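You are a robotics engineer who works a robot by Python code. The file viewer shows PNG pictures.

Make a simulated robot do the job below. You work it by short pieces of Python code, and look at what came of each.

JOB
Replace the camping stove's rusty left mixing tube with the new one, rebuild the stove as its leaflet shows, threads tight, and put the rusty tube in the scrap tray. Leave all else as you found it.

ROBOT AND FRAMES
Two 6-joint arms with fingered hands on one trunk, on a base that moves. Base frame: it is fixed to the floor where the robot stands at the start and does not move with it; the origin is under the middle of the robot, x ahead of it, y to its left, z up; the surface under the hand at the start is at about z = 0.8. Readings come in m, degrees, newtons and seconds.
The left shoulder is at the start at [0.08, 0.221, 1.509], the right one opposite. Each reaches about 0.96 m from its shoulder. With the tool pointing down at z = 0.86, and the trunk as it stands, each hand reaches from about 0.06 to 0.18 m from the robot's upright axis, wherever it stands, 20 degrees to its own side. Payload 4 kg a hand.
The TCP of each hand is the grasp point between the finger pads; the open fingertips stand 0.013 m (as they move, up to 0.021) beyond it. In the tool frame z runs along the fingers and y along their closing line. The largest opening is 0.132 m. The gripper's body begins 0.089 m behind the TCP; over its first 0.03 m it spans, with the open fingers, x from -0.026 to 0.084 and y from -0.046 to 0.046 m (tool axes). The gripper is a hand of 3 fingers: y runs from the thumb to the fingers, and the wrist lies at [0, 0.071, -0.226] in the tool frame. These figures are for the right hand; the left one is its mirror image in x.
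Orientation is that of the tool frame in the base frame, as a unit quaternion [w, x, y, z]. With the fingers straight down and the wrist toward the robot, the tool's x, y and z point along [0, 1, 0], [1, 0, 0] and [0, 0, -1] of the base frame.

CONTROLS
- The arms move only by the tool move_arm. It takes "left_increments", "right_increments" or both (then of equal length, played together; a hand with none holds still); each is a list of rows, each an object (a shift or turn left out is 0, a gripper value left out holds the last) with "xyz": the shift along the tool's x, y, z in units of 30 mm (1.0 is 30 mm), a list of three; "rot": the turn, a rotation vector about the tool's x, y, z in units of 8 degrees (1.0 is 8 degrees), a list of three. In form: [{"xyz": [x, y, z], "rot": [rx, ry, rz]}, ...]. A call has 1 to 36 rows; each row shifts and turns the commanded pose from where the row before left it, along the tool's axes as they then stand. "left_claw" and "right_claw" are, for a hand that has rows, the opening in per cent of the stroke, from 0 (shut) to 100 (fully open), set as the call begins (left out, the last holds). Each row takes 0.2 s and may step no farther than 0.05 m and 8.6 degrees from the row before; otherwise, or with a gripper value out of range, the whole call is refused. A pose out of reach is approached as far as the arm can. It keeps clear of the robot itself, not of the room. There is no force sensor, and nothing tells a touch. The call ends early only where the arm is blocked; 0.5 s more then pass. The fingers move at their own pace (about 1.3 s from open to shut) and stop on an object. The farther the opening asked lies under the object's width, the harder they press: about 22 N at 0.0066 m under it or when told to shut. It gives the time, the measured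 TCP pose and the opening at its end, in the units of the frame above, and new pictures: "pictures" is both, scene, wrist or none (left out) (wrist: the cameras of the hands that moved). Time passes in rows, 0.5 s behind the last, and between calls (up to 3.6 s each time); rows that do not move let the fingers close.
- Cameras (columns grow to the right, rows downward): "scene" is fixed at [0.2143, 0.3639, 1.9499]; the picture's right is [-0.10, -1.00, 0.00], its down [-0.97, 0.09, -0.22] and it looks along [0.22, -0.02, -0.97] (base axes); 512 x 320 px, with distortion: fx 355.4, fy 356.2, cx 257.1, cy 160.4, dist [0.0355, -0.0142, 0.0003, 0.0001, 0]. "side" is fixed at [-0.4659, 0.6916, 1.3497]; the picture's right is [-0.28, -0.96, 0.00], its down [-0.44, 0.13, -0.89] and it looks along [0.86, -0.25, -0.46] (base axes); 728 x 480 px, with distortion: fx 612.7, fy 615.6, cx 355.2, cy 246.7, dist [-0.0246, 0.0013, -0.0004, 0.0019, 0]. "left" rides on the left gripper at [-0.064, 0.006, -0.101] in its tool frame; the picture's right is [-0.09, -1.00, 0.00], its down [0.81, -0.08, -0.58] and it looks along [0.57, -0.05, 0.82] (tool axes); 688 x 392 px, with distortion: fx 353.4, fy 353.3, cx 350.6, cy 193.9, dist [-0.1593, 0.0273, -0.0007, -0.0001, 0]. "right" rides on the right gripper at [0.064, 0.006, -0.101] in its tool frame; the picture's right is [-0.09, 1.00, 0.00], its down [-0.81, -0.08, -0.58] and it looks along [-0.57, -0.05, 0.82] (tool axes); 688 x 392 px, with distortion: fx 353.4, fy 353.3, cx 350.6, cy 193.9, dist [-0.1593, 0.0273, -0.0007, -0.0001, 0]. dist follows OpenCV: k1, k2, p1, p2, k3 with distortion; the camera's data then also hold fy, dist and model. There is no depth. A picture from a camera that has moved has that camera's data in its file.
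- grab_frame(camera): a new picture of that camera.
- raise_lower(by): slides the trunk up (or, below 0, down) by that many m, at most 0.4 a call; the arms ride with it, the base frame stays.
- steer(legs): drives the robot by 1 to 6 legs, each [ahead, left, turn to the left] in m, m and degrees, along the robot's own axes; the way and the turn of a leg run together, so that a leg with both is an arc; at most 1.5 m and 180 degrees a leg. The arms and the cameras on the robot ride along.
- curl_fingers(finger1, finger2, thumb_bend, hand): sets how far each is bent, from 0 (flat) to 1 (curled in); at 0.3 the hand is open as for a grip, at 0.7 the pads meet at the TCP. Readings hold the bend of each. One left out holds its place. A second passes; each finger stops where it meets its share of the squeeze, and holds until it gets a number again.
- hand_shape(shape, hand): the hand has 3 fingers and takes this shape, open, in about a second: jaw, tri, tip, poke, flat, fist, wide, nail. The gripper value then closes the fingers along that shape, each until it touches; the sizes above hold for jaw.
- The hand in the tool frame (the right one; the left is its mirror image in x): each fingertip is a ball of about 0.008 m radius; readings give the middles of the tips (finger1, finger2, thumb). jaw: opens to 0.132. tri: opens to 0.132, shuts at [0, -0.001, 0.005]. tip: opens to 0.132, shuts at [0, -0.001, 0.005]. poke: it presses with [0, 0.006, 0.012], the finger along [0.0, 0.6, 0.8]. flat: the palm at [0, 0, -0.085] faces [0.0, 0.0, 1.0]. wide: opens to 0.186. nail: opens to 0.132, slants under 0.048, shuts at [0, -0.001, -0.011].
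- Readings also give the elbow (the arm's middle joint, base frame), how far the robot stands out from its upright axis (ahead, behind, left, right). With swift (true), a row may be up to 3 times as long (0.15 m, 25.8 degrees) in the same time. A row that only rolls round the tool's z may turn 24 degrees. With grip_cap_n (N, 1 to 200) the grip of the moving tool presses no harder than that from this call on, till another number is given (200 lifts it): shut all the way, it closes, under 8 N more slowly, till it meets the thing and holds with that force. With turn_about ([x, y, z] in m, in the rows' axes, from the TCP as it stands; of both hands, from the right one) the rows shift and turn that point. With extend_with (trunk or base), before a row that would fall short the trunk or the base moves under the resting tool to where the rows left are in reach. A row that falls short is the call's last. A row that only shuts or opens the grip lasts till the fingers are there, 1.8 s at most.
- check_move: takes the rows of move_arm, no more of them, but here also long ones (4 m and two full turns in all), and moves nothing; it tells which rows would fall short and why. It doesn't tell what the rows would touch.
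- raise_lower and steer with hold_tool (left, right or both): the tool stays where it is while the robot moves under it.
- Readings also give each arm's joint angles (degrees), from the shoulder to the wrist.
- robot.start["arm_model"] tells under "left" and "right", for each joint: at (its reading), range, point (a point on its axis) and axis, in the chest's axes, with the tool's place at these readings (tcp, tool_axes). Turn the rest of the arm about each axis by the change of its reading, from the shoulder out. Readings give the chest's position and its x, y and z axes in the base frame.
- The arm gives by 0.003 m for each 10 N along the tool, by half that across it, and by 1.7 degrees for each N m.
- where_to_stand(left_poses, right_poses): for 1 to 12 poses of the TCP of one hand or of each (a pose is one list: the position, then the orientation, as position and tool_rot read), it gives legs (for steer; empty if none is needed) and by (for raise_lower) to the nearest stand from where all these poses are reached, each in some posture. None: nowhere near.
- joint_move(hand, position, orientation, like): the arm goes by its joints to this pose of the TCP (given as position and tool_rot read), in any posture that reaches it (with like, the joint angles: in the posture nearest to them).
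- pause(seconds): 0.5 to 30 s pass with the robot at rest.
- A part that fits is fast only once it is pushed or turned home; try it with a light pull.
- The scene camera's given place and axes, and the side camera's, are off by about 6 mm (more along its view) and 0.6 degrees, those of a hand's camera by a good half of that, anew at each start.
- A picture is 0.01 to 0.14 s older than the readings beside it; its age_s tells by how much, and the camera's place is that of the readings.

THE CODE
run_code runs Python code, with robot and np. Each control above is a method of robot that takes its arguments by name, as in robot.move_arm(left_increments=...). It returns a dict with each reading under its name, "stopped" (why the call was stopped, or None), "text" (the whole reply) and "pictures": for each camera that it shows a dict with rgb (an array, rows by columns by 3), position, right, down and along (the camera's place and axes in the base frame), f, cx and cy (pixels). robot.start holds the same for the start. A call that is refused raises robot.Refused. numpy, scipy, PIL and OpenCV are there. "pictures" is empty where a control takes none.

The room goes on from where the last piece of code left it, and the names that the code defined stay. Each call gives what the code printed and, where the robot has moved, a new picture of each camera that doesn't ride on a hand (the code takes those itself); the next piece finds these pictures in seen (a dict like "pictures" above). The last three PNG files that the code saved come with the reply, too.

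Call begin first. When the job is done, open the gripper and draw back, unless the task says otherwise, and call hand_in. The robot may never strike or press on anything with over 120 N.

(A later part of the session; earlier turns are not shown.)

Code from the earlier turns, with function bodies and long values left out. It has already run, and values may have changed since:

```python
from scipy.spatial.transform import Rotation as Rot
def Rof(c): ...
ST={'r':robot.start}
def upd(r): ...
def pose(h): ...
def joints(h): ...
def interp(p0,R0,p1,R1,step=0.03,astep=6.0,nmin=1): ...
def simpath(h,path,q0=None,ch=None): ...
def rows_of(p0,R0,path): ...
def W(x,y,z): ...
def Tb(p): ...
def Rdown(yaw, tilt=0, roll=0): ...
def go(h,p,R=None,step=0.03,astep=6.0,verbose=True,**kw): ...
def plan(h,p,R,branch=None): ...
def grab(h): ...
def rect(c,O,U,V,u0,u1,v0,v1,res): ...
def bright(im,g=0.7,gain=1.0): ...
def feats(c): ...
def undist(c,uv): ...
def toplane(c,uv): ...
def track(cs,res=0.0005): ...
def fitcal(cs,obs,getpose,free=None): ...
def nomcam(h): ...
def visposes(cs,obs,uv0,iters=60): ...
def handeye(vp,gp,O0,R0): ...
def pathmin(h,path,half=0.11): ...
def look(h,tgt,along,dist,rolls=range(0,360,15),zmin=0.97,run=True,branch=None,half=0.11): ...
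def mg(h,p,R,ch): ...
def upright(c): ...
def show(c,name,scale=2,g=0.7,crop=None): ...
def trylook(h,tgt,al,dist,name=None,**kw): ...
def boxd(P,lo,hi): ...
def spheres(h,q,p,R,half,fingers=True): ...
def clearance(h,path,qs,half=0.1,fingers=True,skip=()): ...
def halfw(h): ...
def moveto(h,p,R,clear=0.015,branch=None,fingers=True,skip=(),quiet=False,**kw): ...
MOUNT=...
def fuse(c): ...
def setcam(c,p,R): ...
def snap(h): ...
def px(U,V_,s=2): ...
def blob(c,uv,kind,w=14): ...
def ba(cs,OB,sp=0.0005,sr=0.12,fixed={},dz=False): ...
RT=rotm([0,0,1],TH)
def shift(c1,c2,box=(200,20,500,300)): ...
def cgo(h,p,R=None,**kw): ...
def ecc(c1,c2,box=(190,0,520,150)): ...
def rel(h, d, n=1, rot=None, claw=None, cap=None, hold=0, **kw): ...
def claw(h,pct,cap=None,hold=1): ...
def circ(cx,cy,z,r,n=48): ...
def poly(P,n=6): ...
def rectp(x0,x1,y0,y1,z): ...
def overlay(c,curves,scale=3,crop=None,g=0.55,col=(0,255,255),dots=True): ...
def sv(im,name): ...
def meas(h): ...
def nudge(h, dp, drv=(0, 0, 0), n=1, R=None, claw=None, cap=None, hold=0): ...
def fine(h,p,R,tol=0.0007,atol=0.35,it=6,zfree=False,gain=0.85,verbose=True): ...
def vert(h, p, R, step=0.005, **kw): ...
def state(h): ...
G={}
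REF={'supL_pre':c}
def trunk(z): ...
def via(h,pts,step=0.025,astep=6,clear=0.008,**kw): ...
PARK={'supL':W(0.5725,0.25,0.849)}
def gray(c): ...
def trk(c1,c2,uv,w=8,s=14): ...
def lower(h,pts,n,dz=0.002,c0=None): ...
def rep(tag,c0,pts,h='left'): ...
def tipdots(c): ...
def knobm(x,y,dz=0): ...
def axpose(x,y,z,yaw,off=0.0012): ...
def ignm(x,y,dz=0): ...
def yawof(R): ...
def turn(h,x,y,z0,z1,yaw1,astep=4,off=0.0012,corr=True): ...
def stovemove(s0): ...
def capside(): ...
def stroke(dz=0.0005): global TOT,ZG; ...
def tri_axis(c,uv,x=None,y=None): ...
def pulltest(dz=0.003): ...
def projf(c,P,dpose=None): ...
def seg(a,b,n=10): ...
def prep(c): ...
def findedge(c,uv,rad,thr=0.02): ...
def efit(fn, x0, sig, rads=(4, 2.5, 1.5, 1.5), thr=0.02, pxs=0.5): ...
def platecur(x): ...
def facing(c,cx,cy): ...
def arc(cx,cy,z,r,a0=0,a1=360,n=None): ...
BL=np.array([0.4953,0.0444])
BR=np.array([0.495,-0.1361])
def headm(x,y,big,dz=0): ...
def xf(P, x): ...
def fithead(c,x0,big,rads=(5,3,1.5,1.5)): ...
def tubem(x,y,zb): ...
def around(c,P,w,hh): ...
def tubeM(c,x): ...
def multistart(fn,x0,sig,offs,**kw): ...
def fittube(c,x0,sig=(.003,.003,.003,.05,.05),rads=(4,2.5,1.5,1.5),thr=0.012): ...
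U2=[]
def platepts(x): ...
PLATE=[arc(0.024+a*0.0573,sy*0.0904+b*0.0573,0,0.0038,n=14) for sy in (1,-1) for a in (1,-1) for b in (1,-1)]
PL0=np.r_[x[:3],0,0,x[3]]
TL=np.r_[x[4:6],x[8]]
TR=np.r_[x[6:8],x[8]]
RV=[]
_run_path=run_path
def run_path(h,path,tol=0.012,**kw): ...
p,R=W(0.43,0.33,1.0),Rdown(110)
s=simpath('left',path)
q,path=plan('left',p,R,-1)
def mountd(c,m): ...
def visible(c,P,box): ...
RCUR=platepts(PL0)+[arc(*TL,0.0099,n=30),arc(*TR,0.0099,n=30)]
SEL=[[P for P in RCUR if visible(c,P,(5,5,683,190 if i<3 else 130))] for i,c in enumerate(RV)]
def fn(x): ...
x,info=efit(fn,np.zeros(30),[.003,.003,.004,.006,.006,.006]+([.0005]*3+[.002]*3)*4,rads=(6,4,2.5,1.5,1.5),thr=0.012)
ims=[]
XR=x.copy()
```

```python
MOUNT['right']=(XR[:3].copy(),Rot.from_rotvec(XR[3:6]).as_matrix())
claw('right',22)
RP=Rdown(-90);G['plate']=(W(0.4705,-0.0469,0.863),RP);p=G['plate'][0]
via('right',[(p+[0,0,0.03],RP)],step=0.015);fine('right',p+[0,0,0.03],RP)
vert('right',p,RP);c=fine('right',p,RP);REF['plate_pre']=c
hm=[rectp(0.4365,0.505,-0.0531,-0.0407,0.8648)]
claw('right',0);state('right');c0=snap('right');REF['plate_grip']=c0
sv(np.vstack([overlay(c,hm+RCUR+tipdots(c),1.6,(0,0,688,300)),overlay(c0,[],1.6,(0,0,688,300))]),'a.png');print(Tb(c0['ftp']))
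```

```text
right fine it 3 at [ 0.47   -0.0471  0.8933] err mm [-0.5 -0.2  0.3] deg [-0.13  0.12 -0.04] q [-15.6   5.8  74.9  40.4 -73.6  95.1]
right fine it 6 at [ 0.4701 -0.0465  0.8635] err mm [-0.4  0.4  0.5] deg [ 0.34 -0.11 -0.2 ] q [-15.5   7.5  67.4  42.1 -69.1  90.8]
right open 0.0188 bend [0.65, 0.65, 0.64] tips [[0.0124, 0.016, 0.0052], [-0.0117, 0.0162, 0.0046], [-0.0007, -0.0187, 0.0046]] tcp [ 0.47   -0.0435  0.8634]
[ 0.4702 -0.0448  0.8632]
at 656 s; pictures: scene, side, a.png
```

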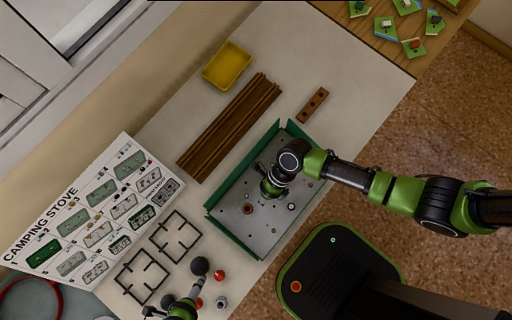

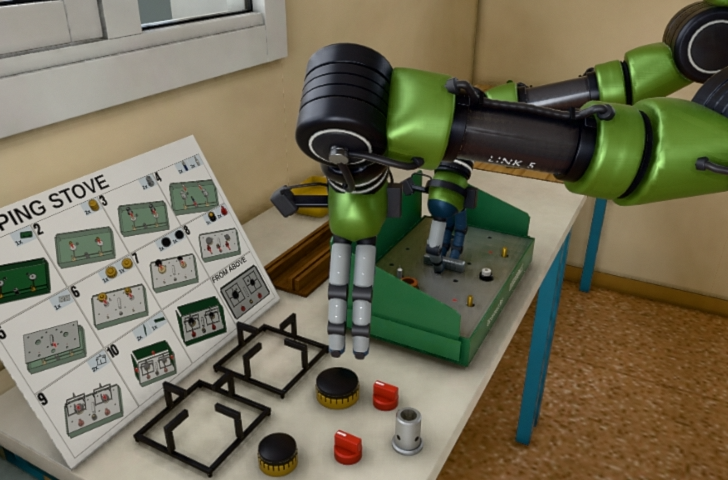

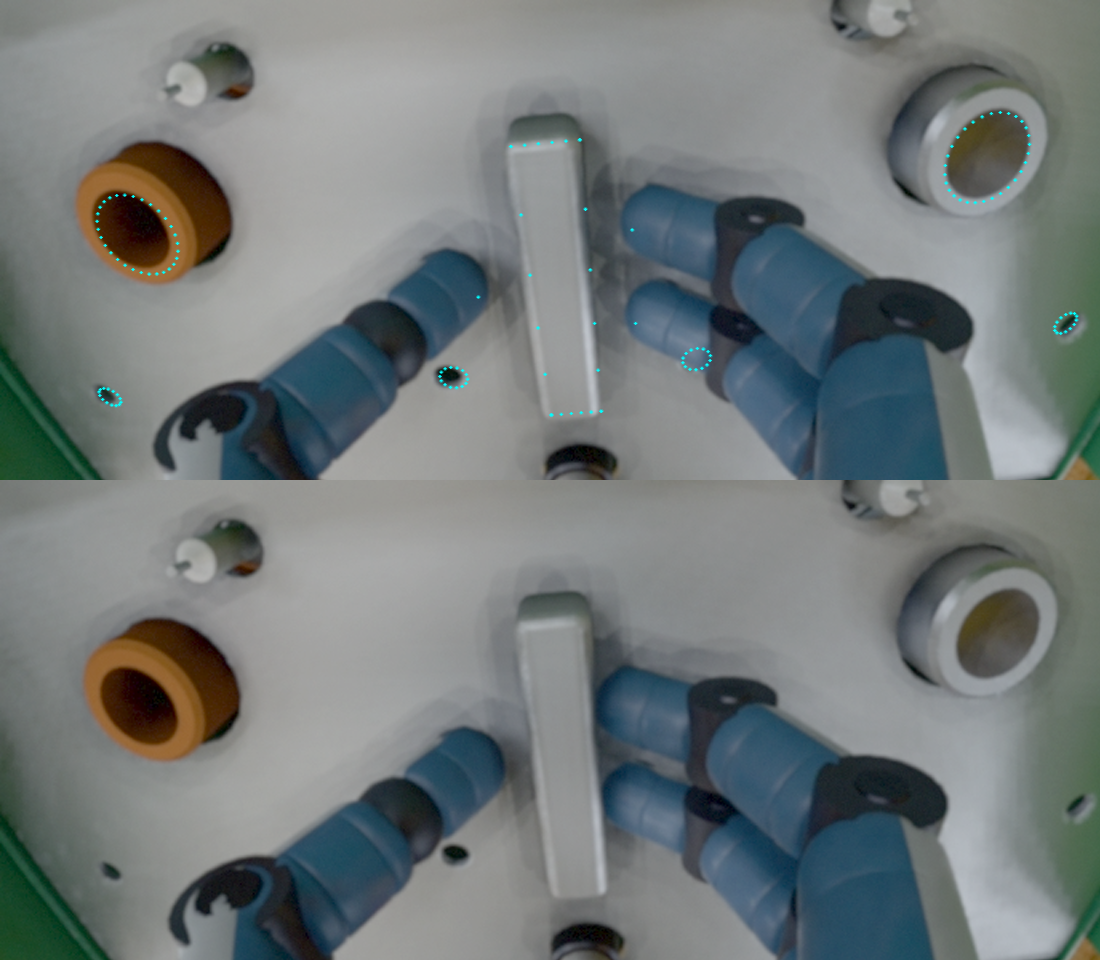

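```python
upd(robot.pause(seconds=1));state('right')
claw('right',22);nudge('right',(0,0,0.004));G['plate']=(W(0.4695,-0.0469,0.8655),RP);p=G['plate'][0]
c=fine('right',p,RP);REF['plate_pre']=c
claw('right',0);upd(robot.pause(seconds=0.5));state('right');c0=snap('right');REF['plate_grip']=c0
sv(np.vstack([overlay(c,hm+RCUR,1.6,(0,0,688,270)),overlay(c0,tipdots(c0),1.6,(0,0,688,270))]),'a.png');print(Tb(c0['ftp']))
```

```text
right open 0.0131 bend [0.64, 0.64, 0.69] tips [[0.0118, 0.0181, 0.0052], [-0.012, 0.0177, 0.0051], [-0.0001, -0.0111, 0.0038]] tcp [ 0.4699 -0.0423  0.8633]
right fine it 4 at [ 0.4689 -0.0473  0.8654] err mm [-0.6 -0.4 -0.1] deg [-0.17 -0.11 -0.08] q [-15.6   6.8  68.9  41.4 -69.7  91.6]
right open 0.0108 bend [0.67, 0.67, 0.67] tips [[0.0123, 0.0129, 0.0049], [-0.0115, 0.0138, 0.0053], [-0.0004, -0.0121, 0.0031]] tcp [ 0.4702 -0.046   0.8655]
[ 0.4695 -0.0463  0.8646]
at 663 s; pictures: scene, side, a.png
```

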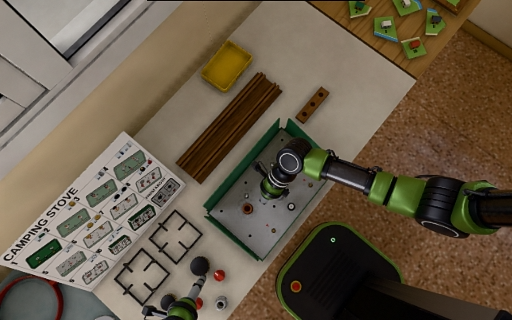

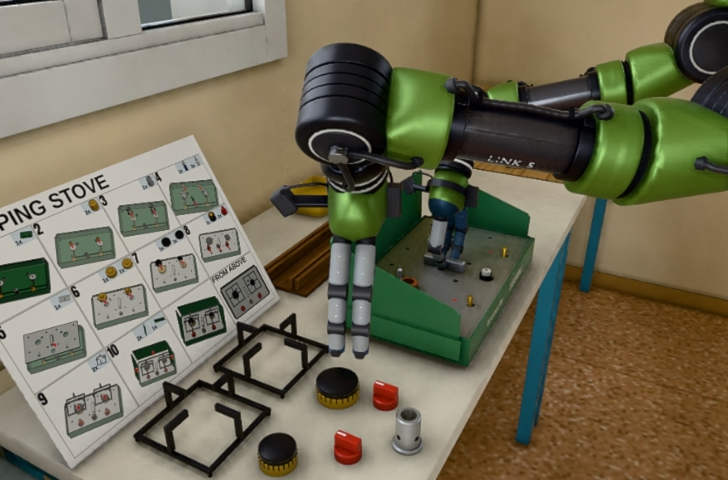

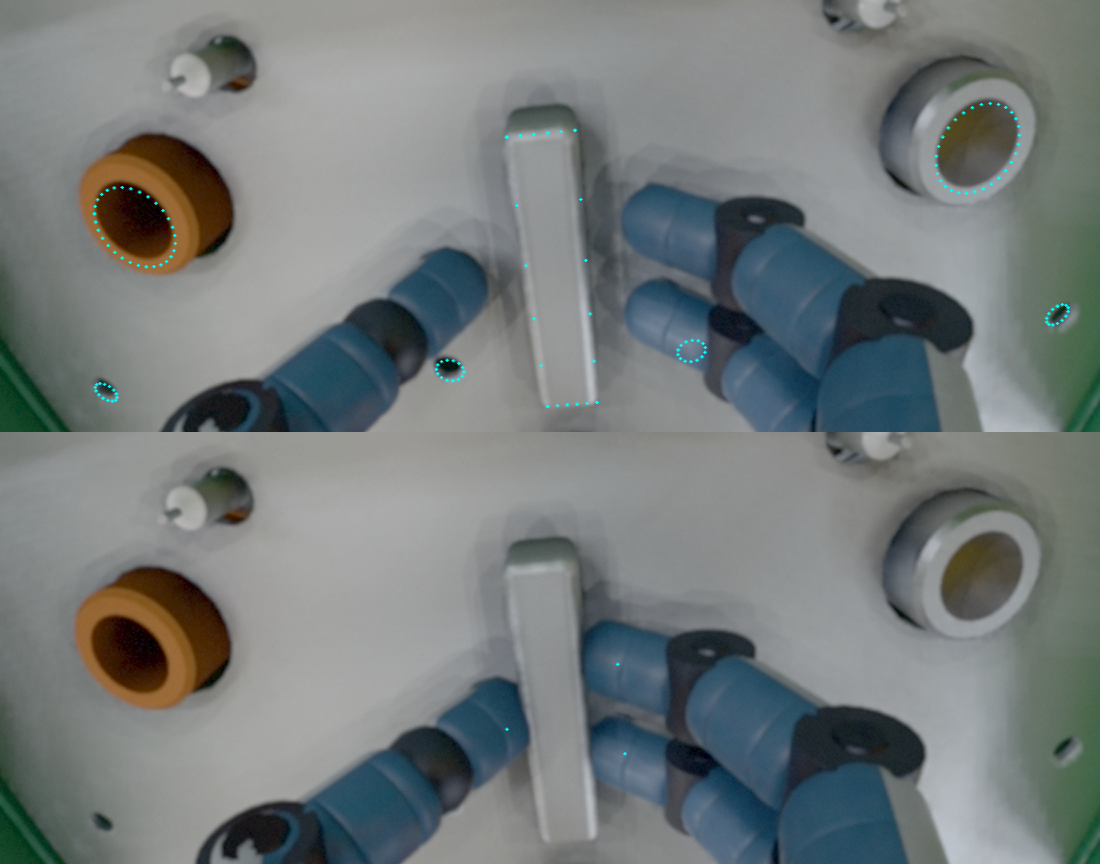

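```python
PP=[(64,244),(667,199),(339,74)];s0=grab('side');pg=c0['ftp'].copy();ims=[]
for k in range(5):
    nudge('right',(0,0,0.003),n=2);c=rep('lift',c0,PP,'right')
print(stovemove(s0))
s=grab('side')
sv(overlay(c,[],1.6,(0,0,688,270)),'a.png');sv(overlay(s,[],5,(380,200,550,350),g=0.7),'b.png')
```

```text
lift [ 0.4696 -0.0464  0.865 ] 0.0108 [ 0.2 -0.2  1. ] [-0.1 -0.8  1. ] [-1.8  0.2  1. ]
lift [ 0.4682 -0.0465  0.8688] 0.0108 [-2.6  2.9  1. ] [-3.7 -3.6  1. ] [-4.6  0.2  1. ]
lift [ 0.4687 -0.047   0.8716] 0.0106 [-2.   1.9  1. ] [-5.3 -5.4  1. ] [ 4.1 -0.7  1. ]
lift [ 0.4693 -0.0464  0.8756] 0.0106 [-3.   3.3  1. ] [-4.8 -3.9  1. ] [-10.1   1.1   1. ]
lift [ 0.4696 -0.0471  0.88  ] 0.0106 [-2.1  3.1  1. ] [-4.1 -3.3  1. ] [-3.8  0.2  1. ]
[array([ 0. , -0.1]), array([ 0.2, -0.3])]
at 667 s; pictures: scene, side, a.png, b.png
```

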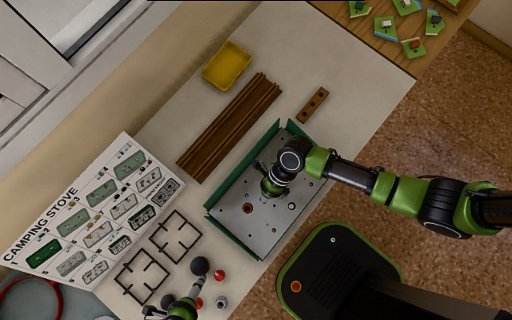

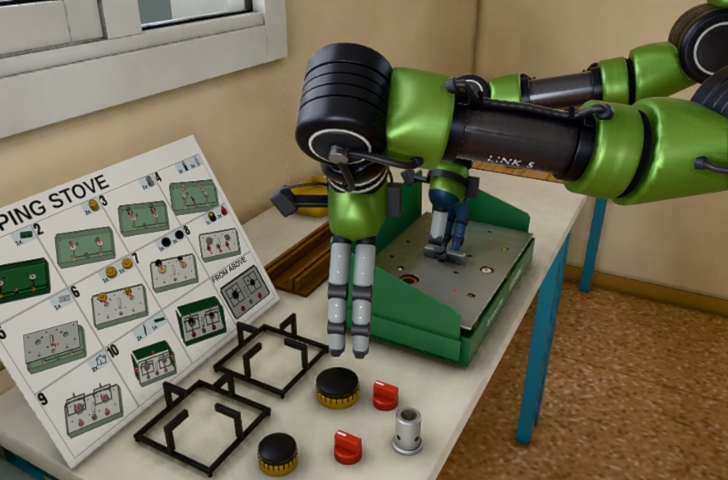

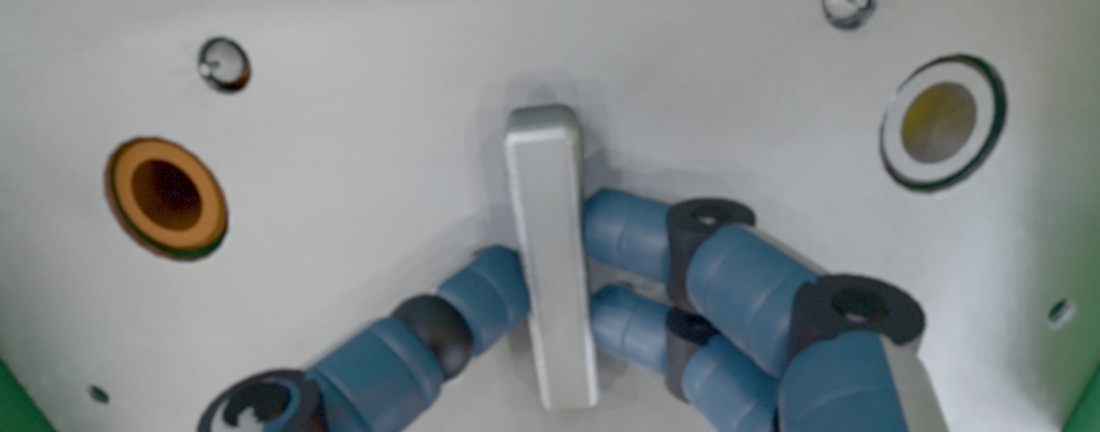

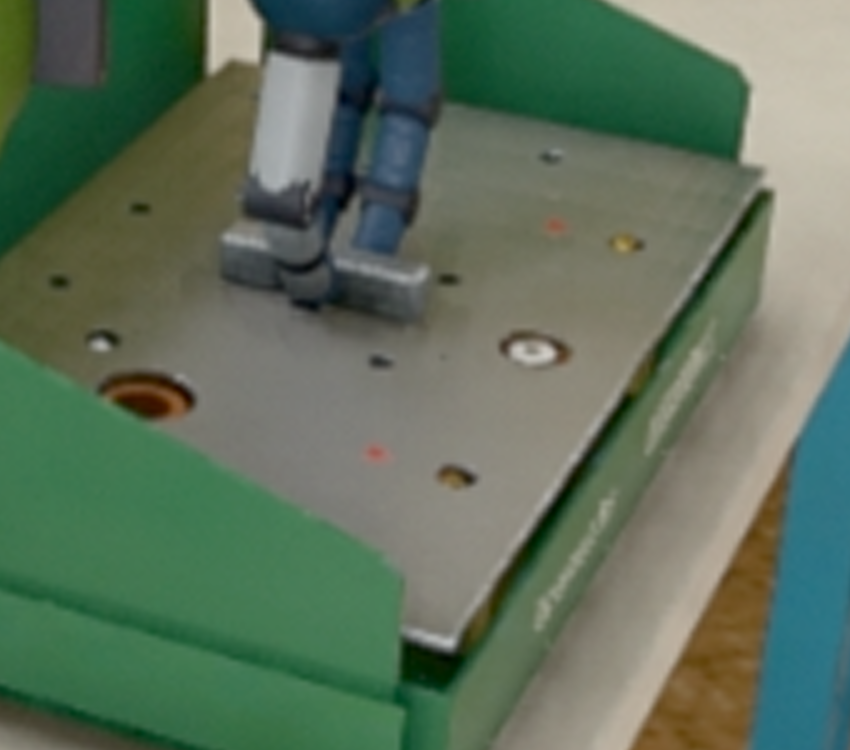

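```python
for z,x_ in ((0.886,0.4695),(0.894,0.4695),(0.91,0.467),(0.935,0.463),(0.96,0.46),(0.99,0.458)):
    vert('right',W(x_,-0.0465,z),RP,step=0.004);c=rep('lift',c0,PP[:2],'right')
print(stovemove(s0))
sv(overlay(c,[],1.6,(0,0,688,270)),'a.png')
```

```text
lift [ 0.4692 -0.0471  0.8852] 0.0106 [-2.   3.1  1. ] [-3.7 -2.8  1. ]
lift [ 0.4689 -0.0459  0.8944] 0.0099 [-0.6  1.1  1. ] [-1.4 -2.4  0.9]
lift [ 0.4675 -0.0457  0.9107] 0.0099 [-0.6  0.8  1. ] [-0.8 -0.9  0.9]
lift [ 0.463  -0.0464  0.9343] 0.0099 [-0.2  0.8  1. ] [ 0.  -0.9  0.9]
lift [ 0.4606 -0.0467  0.9598] 0.01 [-1.9  1.   0.8] [1.8 0.9 0.9]
lift [ 0.4582 -0.0465  0.9906] 0.01 [-3.5  0.9  0.7] [1.8 0.9 0.9]
[array([ 0. , -0.1]), array([ 0.1, -0.3])]
at 676 s; pictures: scene, side, a.png
```

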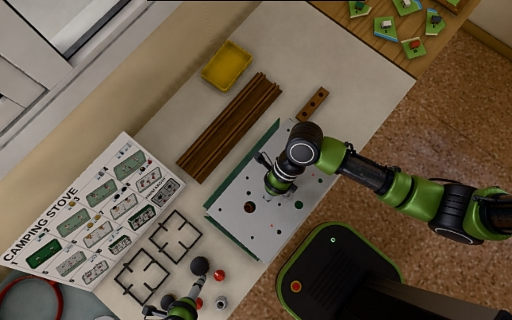

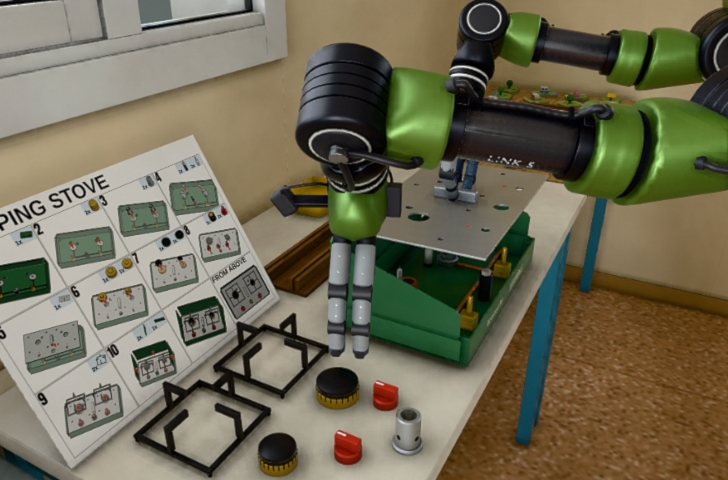

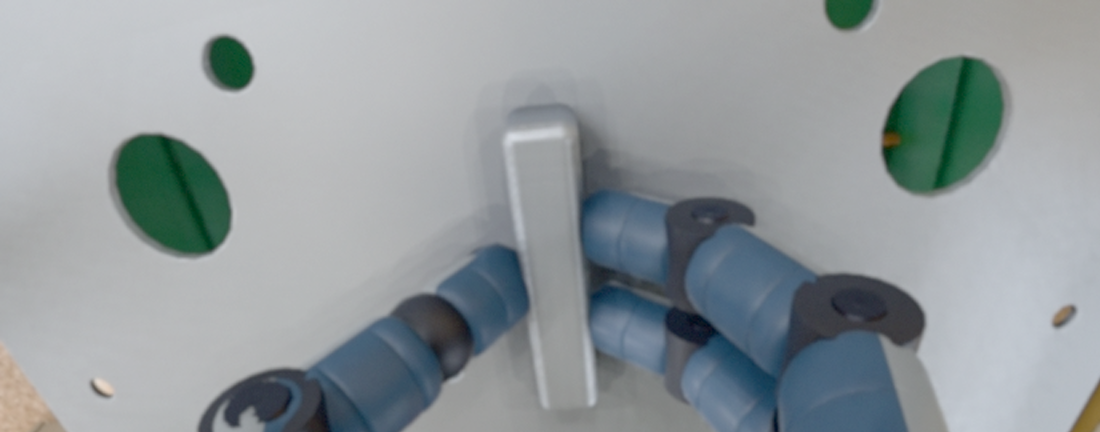

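```python
via('right',[(W(0.43,-0.25,0.995),RP),(W(0.41,-0.45,0.985),RP),(W(0.41,-0.45,0.86),RP)],step=0.015);c=rep('moved',c0,PP[:2],'right')
vert('right',W(0.41,-0.45,0.823),RP,step=0.005);c=rep('low',c0,PP[:2],'right');print(joints('right'));REF['plate_wait']=c
U3=[]
claw('left',100)
via('left',[(W(0.47,0.15,1.02),Rdown(100))],step=0.035)
U3.append(trylook('left',[0.47,-0.046,0.83],[0,0,-1],0.30,zmin=0.965,half=0.08,rolls=[0]))
sv(overlay(U3[0],[],2,(130,50,600,340),g=0.55),'a.png')
```

```text
Traceback (most recent call last):
  File "code76", line 2, in <module>
    via('right',[(W(0.43,-0.25,0.995),RP),(W(0.41,-0.45,0.985),RP),(W(0.41,-0.45,0.86),RP)],step=0.015);c=rep('moved',c0,PP[:2],'right')
    ~~~^^^^^^^^^^^^^^^^^^^^^^^^^^^^^^^^^^^^^^^^^^^^^^^^^^^^^^^^^^^^^^^^^^^^^^^^^^^^^^^^^^^^^^^^^^^^^^^^
  File "code32", line 13, in via
    return run_path(h,path,start=(p0,R0),**kw)
  File "code70", line 4, in run_path
    r=_run_path(h,path,**kw);e=np.linalg.norm(pose(h)[0]-path[-1][0]);a=np.degrees(Rot.from_matrix(pose(h)[1].T@path[-1][1]).magnitude())
  File "code5", line 8, in run_path
    raise RuntimeError(f"path not good: ok={s['ok']} margin={s['margin']:.1f} jump={s['jump']:.1f} q={s['q']} n={len(s['qs'])}/{len(path)}")
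RuntimeError: path not good: ok=True margin=-4.5 jump=4.2 q=[ 40.8555  15.9893  55.2657  28.8658 -99.3598  45.4854] n=37/37
at 676 s; pictures: none, as the robot has not moved
```

```python
def mkpath(h,pts,step=0.015,astep=3):
    p,R=pose(h);path=[]
    for p1,R1 in pts: path+=interp(p,R,np.array(p1),R1,step,astep);p,R=np.array(p1),R1
    return path
for X_,yaw in ((0.46,-90),(0.50,-90),(0.46,-100),(0.46,-108)):
    pts=[(W(X_,-0.25,0.992),Rdown((yaw-90)/2)),(W(X_,-0.47,0.985),Rdown(yaw)),(W(0.43,-0.46,0.90),RP),(W(0.41,-0.45,0.87),RP),(W(0.41,-0.45,0.823),RP)]
    s=simpath('right',mkpath('right',pts));print(X_,yaw,s['margin'],s['q'])
```

```text
0.46 -90 -0.6091696010933987 [ 40.8604  20.7444  40.9393  28.448  -90.9587  40.8764]
0.5 -90 3.263521848867242 [ 40.8604  20.7444  40.9393  28.448  -90.9587  40.8764]
0.46 -100 3.981102969141986 [ 40.8604  20.7444  40.9393  28.448  -90.9587  40.8764]
0.46 -108 7.953048738533553 [ 40.8604  20.7444  40.9393  28.448  -90.9587  40.8764]
at 676 s; pictures: none, as the robot has not moved
```

```python
via('right',[(W(0.47,-0.25,0.995),Rdown(-96)),(W(0.47,-0.47,0.988),Rdown(-103)),(W(0.43,-0.46,0.90),RP),(W(0.41,-0.45,0.865),RP)],step=0.015,astep=3);c=rep('moved',c0,PP[:2],'right')
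vert('right',W(0.41,-0.45,0.823),RP,step=0.005);c=rep('low',c0,PP[:2],'right');print(joints('right'));REF['plate_wait']=c
U3=[]
via('left',[(W(0.47,0.15,1.02),Rdown(100))],step=0.035)
U3.append(trylook('left',[0.47,-0.046,0.83],[0,0,-1],0.30,zmin=0.965,half=0.08,rolls=[0]))
sv(overlay(U3[0],[],2,(130,50,600,340),g=0.55),'a.png')
```

```text
moved [ 0.4128 -0.4522  0.865 ] 0.0099 [ 5.7 -2.8  0.8] [8.9 2.  0.9]
low [ 0.4093 -0.4499  0.8212] 0.0098 [ 5.6 -2.8  0.9] [ 4.6 -0.3  0.9]
[ 41.1  19.9  42.4  28.6 -91.6  40.5]
roll 0 q [-35.3  -8.1 104.1  21.2 -51.3 101.4] tcp [ 0.4766 -0.0456  1.0117]
at 692 s; pictures: scene, side, a.png
```

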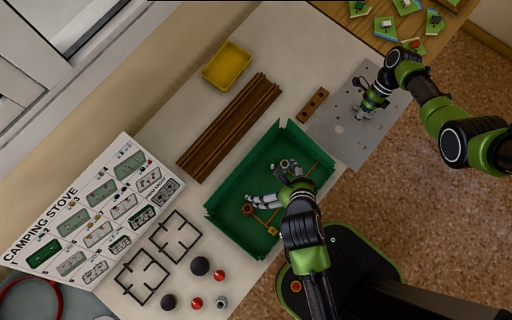

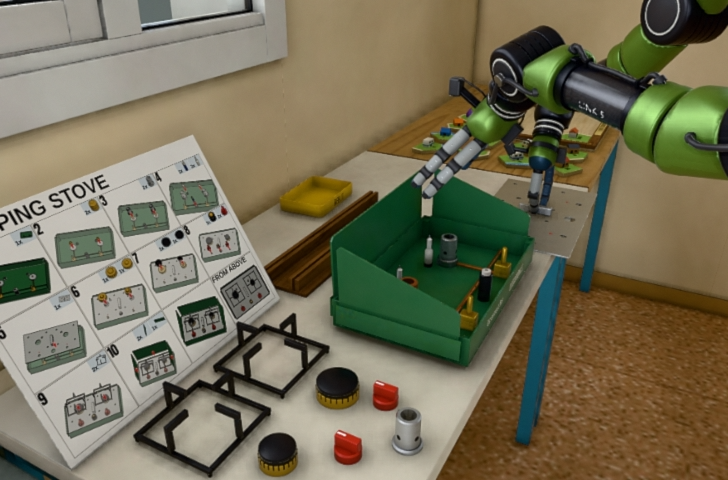

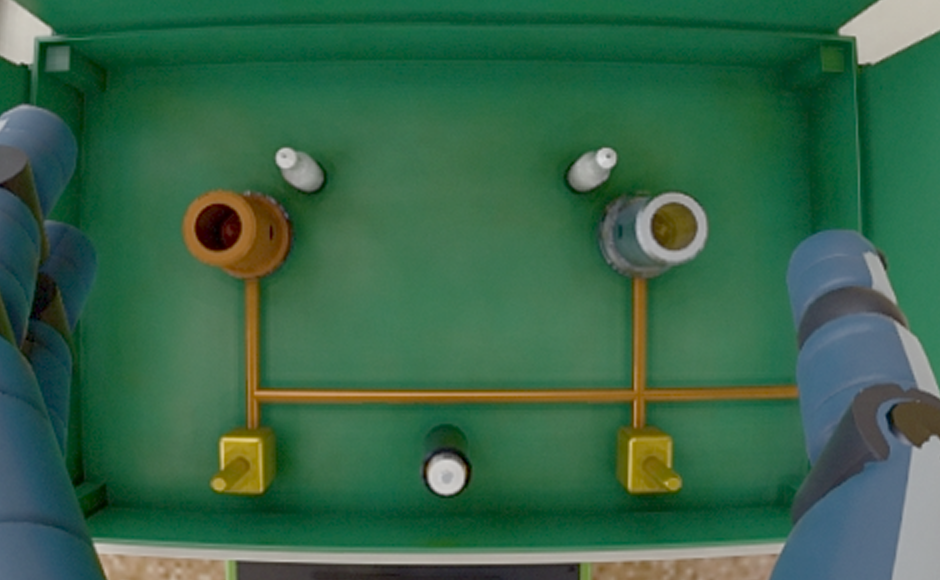

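```python
claw('left',36)
moveto('left',*axpose(*TL[:2],0.97,85),branch=-1,clear=0.01)
via('left',[axpose(*TL[:2],0.92,70),axpose(*TL[:2],0.892,52)],step=0.015)
c=fine('left',*axpose(*TL[:2],0.892,52));x=fittube(c,[*TL[:2],0.817])
vert('left',*axpose(*TL[:2],0.856,52));c=fine('left',*axpose(*TL[:2],0.856,52));REF['rust_pre']=c;x=fittube(c,[*TL[:2],0.817]);XRUST=x.copy()
claw('left',0);upd(robot.pause(seconds=0.5));state('left');c0=snap('left');REF['rust_grip']=c0;s0=grab('side');print(Tb(c0['ftp']))
PT=[(350,166),(350,93)]
nudge('left',(0,0,0.003),n=3);c1=rep('pull',c0,PT);print('   stove',stovemove(s0))
sv(np.hstack([overlay(c,tubeM(c,x),2,(200,10,520,280)),overlay(c1,[],2,(200,10,520,280))]),'a.png')
```

```text
left at [0.4944 0.0442 0.9693] q [-13.4   6.8  86.6  39.4 -86.5  99.4] clear (0.0512, 'sL')
left fine it 1 at [0.4947 0.0441 0.892 ] err mm [-0.1  0.3 -0. ] deg [-0.11 -0.11 -0.12] q [-13.9  16.1  61.2  36.4 -94.3  64. ]
tube bottom [0.4962 0.0434 0.8166] tilt [-0.5 -1. ] {'n': 57, 'of': 58, 'rms': 0.29} rel tcp mm [  1.5  -0.7 -75.4]
left fine it 2 at [0.4952 0.0441 0.8563] err mm [0.4 0.3 0.3] deg [ 0.18  0.19 -0.18] q [-13.9  19.7  49.4  36.2 -87.9  59.3]
tube bottom [0.496  0.0438 0.8169] tilt [-0.1 -1. ] {'n': 57, 'of': 58, 'rms': 0.26} rel tcp mm [  0.8  -0.3 -39.3]
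left open 0.0222 bend [0.64, 0.64, 0.63] tips [[-0.0126, 0.0174, 0.0058], [0.0121, 0.0181, 0.0055], [-0.0004, -0.0183, 0.0024]] tcp [0.4955 0.0445 0.8562]
[0.4952 0.0442 0.8562]
pull [0.4957 0.0455 0.8597] 0.0224 [-0.8  0.2  1. ] [ 2.2 -0.8  0.8]
   stove [array([0.1, 0. ]), array([-0., -0.])]
at 705 s; pictures: scene, side, a.png
```

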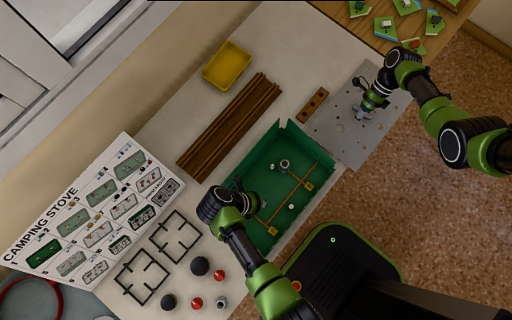

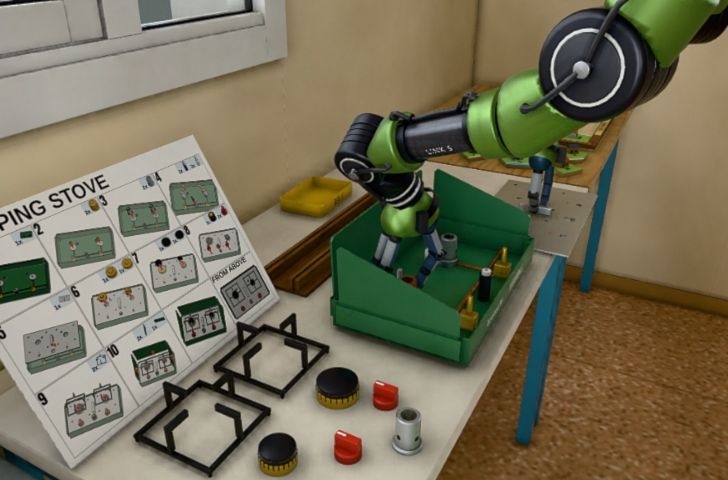

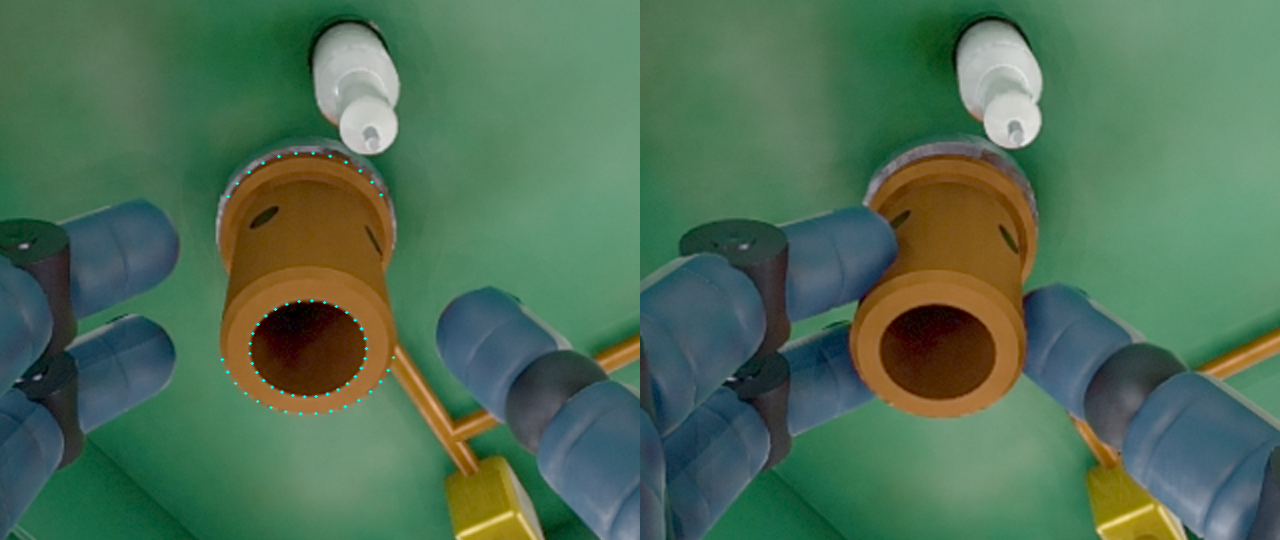

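```python
vert('left',*axpose(*TL[:2],0.872,52),step=0.002);c1=rep('pull',c0,PT[:1])
vert('left',*axpose(*TL[:2],0.895,52),step=0.004);c1=rep('pull',c0,PT[:1])
via('left',[axpose(*TL[:2],0.92,65),axpose(TL[0]-0.005,TL[1],0.95,80)],step=0.01);J1=snap('left')
via('left',[(W(0.47,0.05,0.995),Rdown(100)),(W(0.43,0.25,0.995),Rdown(105)),(W(0.385,0.41,0.92),Rdown(105)),(W(0.38,0.415,0.85),Rdown(100))],step=0.02)
c=fine('left',W(0.38,0.415,0.845),Rdown(100),tol=0.001);x=fittube(c,Tb(c['ftp'])+[-0.0005,0.002,-0.039])
sv(np.hstack([overlay(J1,[],3,(270,0,450,240)),overlay(c,tubeM(c,x),3,(260,0,440,240))]),'a.png')
```

```text
pull [0.4931 0.0426 0.8726] 0.0224 [ 1.2 -0.2  1. ]
pull [0.4953 0.0435 0.8941] 0.0224 [ 1.  -0.2  1. ]
left fine it 6 at [0.3786 0.4153 0.8453] err mm [-1.4  0.3  0.3] deg [-0.05  0.06 -0.02] q [ 44.4   4.8  67.5  32.8 -95.9  53.2]
tube bottom [0.3784 0.4152 0.8073] tilt [-0.6  0.9] {'n': 57, 'of': 58, 'rms': 0.18} rel tcp mm [ -0.2  -0.1 -38. ]
at 721 s; pictures: scene, side, a.png
```

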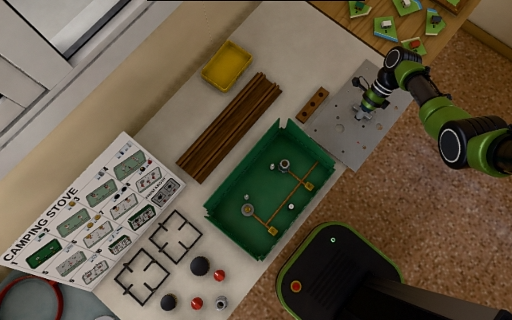

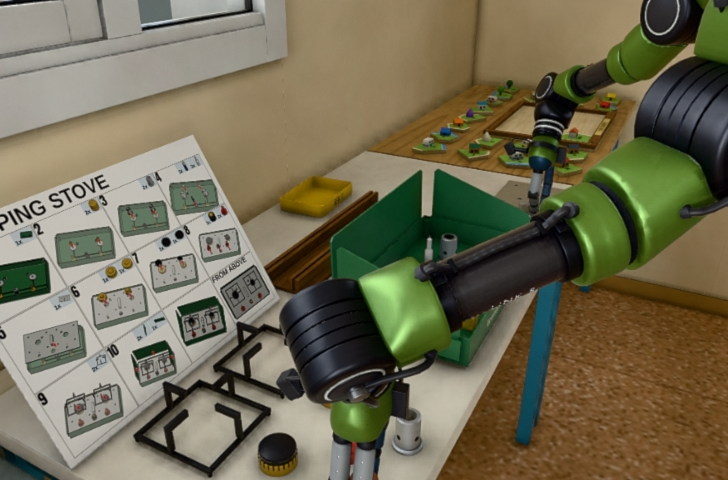

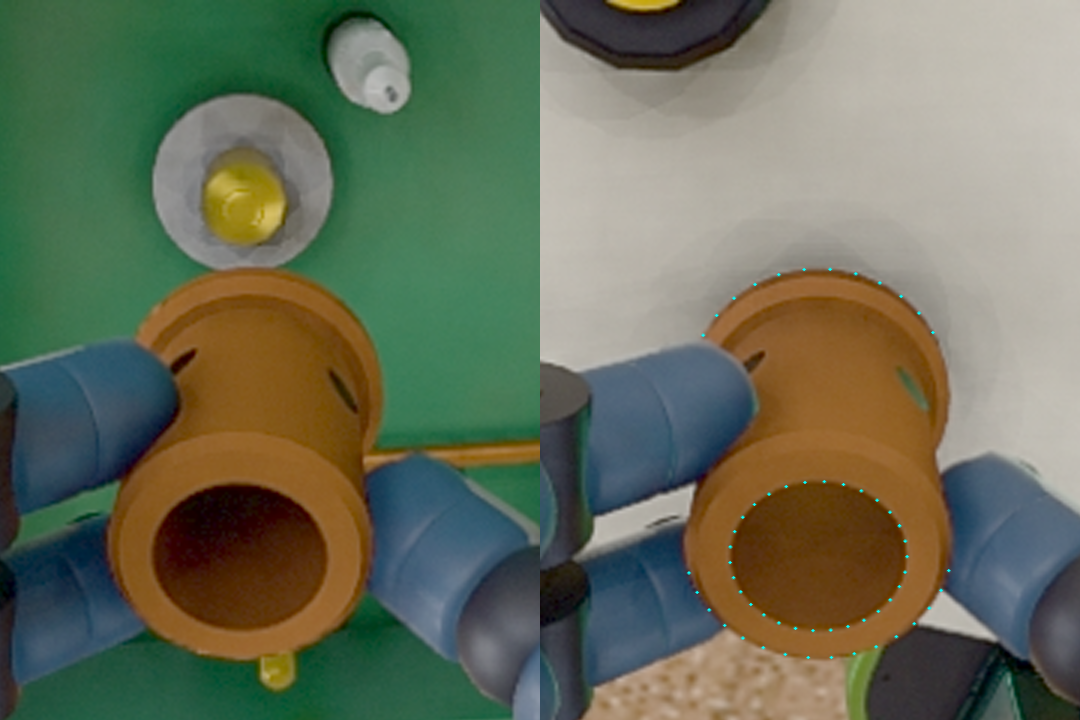

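```python
nudge('left',(0,0,-0.0068),n=4);c=snap('left');x=fittube(c,Tb(c['ftp'])+[0,0.0,-0.038])
assert x[2]<0.8035
claw('left',36);c=snap('left');x=fittube(c,x[:3]);PARK['rust']=x[:3].copy()
nudge('left',(0,0,0.045),n=5)
NB=PARK['new'][:2]
via('left',[axpose(*NB,0.885,110)],step=0.02);c=fine('left',*axpose(*NB,0.875,110));x=fittube(c,[*NB,0.801]);NB=0.5*(NB+x[:2])
vert('left',*axpose(*NB,0.8395,110));c=fine('left',*axpose(*NB,0.8395,110));x=fittube(c,[*NB,0.801])
claw('left',0);upd(robot.pause(seconds=0.5));state('left');c0=snap('left');x=fittube(c0,x[:3])
nudge('left',(0,0,0.02),n=5);c1=snap('left');x1=fittube(c1,Tb(c1['ftp'])+x[:3]-Tb(c0['ftp']))
sv(np.hstack([overlay(k,tubeM(k,xx),3,(270,70,430,240),g=0.8) for k,xx in ((c0,x),(c1,x1))]),'a.png')
```

```text
tube bottom [0.3794 0.4154 0.8016] tilt [-0.1 -0.3] {'n': 58, 'of': 58, 'rms': 0.17} rel tcp mm [  0.5   0.2 -37.7]
tube bottom [0.3799 0.4151 0.8016] tilt [ 0.5 -0.8] {'n': 58, 'of': 58, 'rms': 0.18} rel tcp mm [  0.3   0.  -35.7]
left fine it 4 at [0.3783 0.3015 0.8755] err mm [-0.6 -0.5  0.5] deg [ 0.16 -0.15  0.13] q [ 29.8  -9.5  88.4  39.5 -86.6  76.2]
tube bottom [0.3785 0.3025 0.801 ] tilt [-0.   0.4] {'n': 56, 'of': 58, 'rms': 0.11} rel tcp mm [  0.2   1.  -74.6]
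left fine it 2 at [0.3788 0.3015 0.8389] err mm [-0.2 -0.3 -0.6] deg [-0.12 -0.29  0.02] q [ 29.9  -7.4  79.8  40.3 -81.8  71.9]
tube bottom [0.3783 0.3031 0.8009] tilt [0.1 0.3] {'n': 57, 'of': 58, 'rms': 0.15} rel tcp mm [ -0.5   1.6 -38. ]
left open 0.023 bend [0.63, 0.64, 0.64] tips [[-0.011, 0.0194, 0.0051], [0.0125, 0.019, 0.0053], [0.0004, -0.0172, 0.0027]] tcp [0.3784 0.3011 0.8394]
tube bottom [0.3789 0.3034 0.8022] tilt [-2.7 -0.7] {'n': 57, 'of': 58, 'rms': 0.16} rel tcp mm [ -0.    1.9 -36.7]
tube bottom [0.378  0.3018 0.8203] tilt [-2.7 -0.7] {'n': 57, 'of': 58, 'rms': 0.19} rel tcp mm [  0.    1.9 -36.7]
at 736 s; pictures: scene, side, a.png
```

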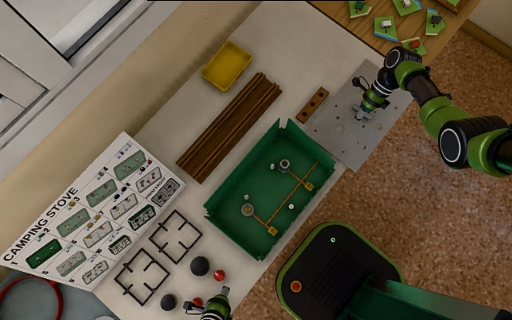

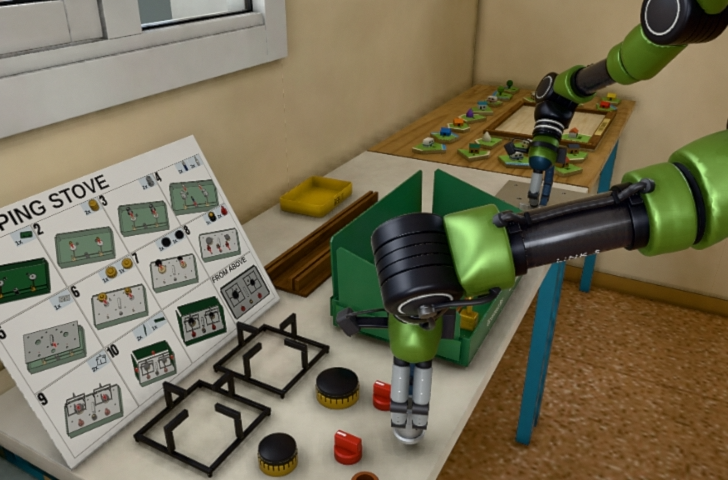

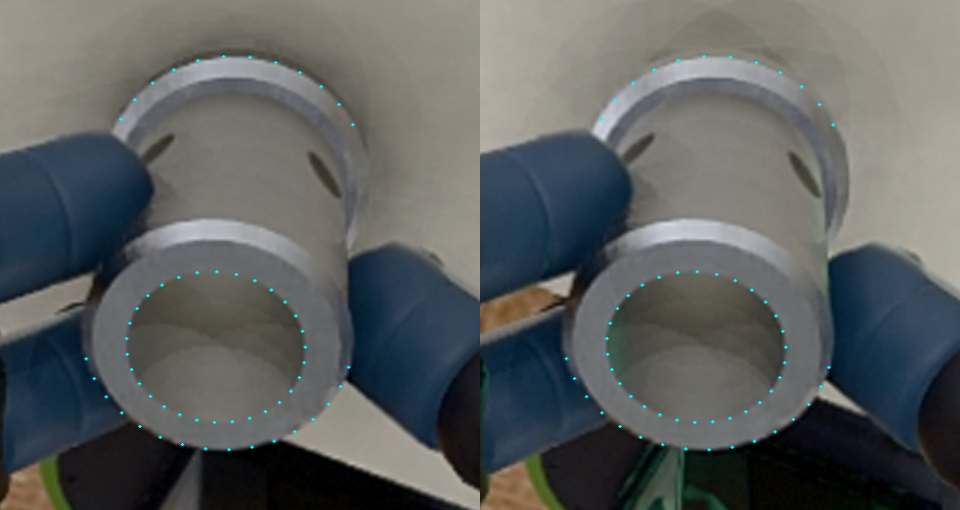

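```python
def inhand(c,x): # part pose (table frame 6-vector) -> in tool frame
    Rp=RT@Rot.from_rotvec(np.r_[x[3:],0,0,0][:3]).as_matrix();return c['ftR'].T@(RT@x[:3]-c['ftp']),c['ftR'].T@Rp
def predict(c,ih,yawfree=True):
    p=Tb(c['ftp']+c['ftR']@ih[0]);Rp=RT.T@c['ftR']@ih[1]
    if yawfree:
        z=Rp[:,2];v=np.cross([0,0,1],z);return np.r_[p,v[:2]]
    return np.r_[p,Rot.from_matrix(Rp).as_rotvec()]
def toolfor(ih,P,yaw):
    R=Rdown(yaw);z=R@ih[1][:,2];R=Rot.from_rotvec(np.cross(z,[0,0,1])).as_matrix()@R
    return W(*P)-R@ih[0],R
IH=inhand(c1,x1)
via('left',[(W(0.40,0.29,0.995),Rdown(108)),(W(0.47,0.06,0.995),Rdown(100)),toolfor(IH,[0.49,0.0447,0.915],80)],step=0.02);J2=snap('left')
via('left',[toolfor(IH,[0.4956,0.0447,0.875],58)],step=0.012);J3=snap('left')
JS=[J1,J2,J3]
def fn(x):
    L=[]
    for i,c in enumerate(JS):
        a=facing(c,x[0],x[1]);d=x[4+6*i:10+6*i]
        L+=[(c,arc(x[0],x[1],x[3],x[2],a-70,a+70),d)]
        if i<2: L+=[(c,arc(x[0],x[1],0.817,x[2],a+95,a+150),d),(c,arc(x[0],x[1],0.817,x[2],a-150,a-95),d)]
    return L
x,info=efit(fn,[0.4956,0.0445,0.021,0.813]+[0]*18,[.002,.002,.002,.003]+([.0005]*3+[.002]*3)*3);print(x[:4],info);DISC=x[:4].copy()
sv(np.hstack([overlay(k,[p for c,p,d in fn(x) if c is k]+[circ(x[0],x[1],0.832,0.009,20)],4,around(k,[x[0],x[1],0.82],55,55),g=0.8) for k in JS]),'a.png')
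```

```text
[0.4965 0.0438 0.0201 0.8172] {'n': 74, 'of': 74, 'rms': 0.08}
at 743 s; pictures: scene, side, a.png
```

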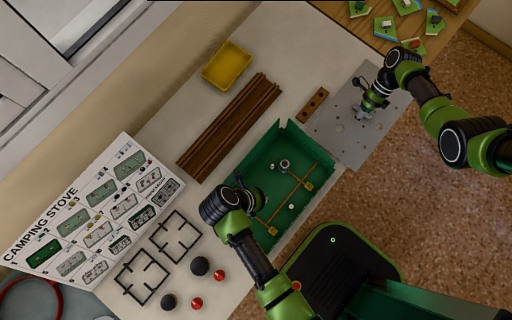

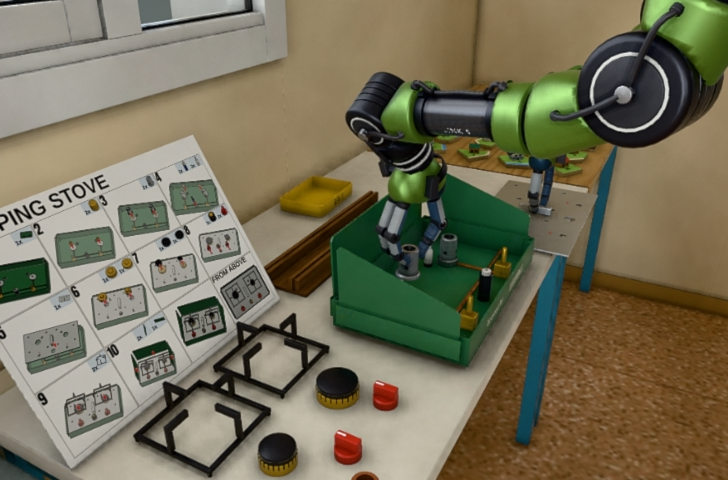

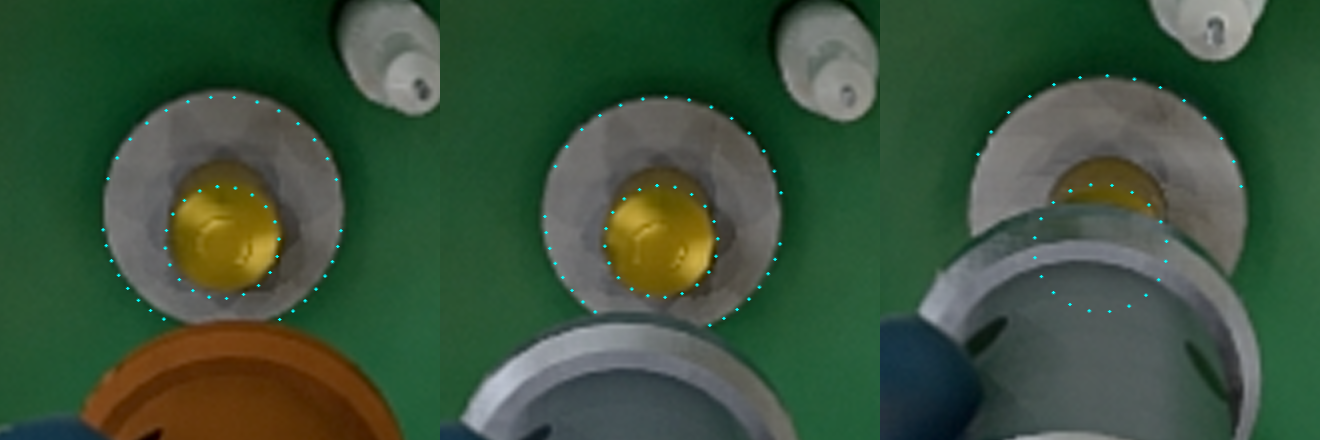

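```python
def fitdisc(c,span=65):
    a=facing(c,*DISC[:2]);x,info=efit(lambda x:[(c,arc(x[0],x[1],0.8172,0.0201,a-span,a+span,24),None)],DISC[:2],[.002,.002],rads=(3,2,1.2));return x,info
def quiet(f,*a,**k):
    import io,contextlib
    with contextlib.redirect_stdout(io.StringIO()): return f(*a,**k)
def servo(h,measure,tol=0.0005,atol=0.7,it=6,gain=0.85):
    # measure(c)->(part origin (table), position error to add, rotation (deg) to add)
    for k in range(it+1):
        c=snap(h);o,e,a=measure(c);print('  servo',k,'part',o,'err mm',(e*1000).round(1),'deg',np.round(a,1))
        if (np.abs(e[:2]).max()<tol and abs(e[2])<0.0012 and np.abs(a).max()<atol) or k==it: return c
        assert np.linalg.norm(e)<0.008 and np.abs(a).max()<8
        a=np.array(a)*gain*(np.abs(a)>0.4*atol);arm=Tb(c['ftp'])-o
        nudge(h,e*gain+Rot.from_rotvec(np.radians(a)).apply(arm)-arm,a,R=c['ftR'])
def mtube(z):
    def m(c):
        global IH,XT
        x=quiet(fittube,c,predict(c,IH));d,info=fitdisc(c);IH=inhand(c,x);XT=x
        return x[:3],np.r_[d-x[:2],z-x[2]],np.r_[-np.degrees(x[3:5]),0]
    return m
vert('left',*toolfor(IH,[0.4962,0.044,0.841],52),step=0.006)
c=servo('left',mtube(0.840))
d,info=fitdisc(c);print(d,info)
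sv(overlay(c,tubeM(c,XT)+[arc(*d,0.8172,0.0201)],3.5,(270,30,430,240),g=0.8),'a.png')
```

```text
servo 0 part [0.4952 0.044  0.84  ] err mm [-0.4 -0.8 -0. ] deg [-1.1  2.5  0. ]
  servo 1 part [0.4967 0.0429 0.8399] err mm [-0.1  0.6  0.1] deg [0.4 0.5 0. ]
  servo 2 part [0.4964 0.0422 0.8405] err mm [ 0.2  0.5 -0.5] deg [-0.   0.1  0. ]
  servo 3 part [0.4967 0.0421 0.8406] err mm [-0.1  0.5 -0.6] deg [-0.1  0.1  0. ]
  servo 4 part [0.4963 0.0444 0.8397] err mm [ 0.  -0.8  0.3] deg [-0.3  0.1  0. ]
  servo 5 part [0.496  0.0419 0.8405] err mm [-0.1  0.4 -0.5] deg [ 0.6 -0.   0. ]
[0.4959 0.0423] {'n': 24, 'of': 24, 'rms': 0.17}
at 748 s; pictures: scene, side, a.png
```

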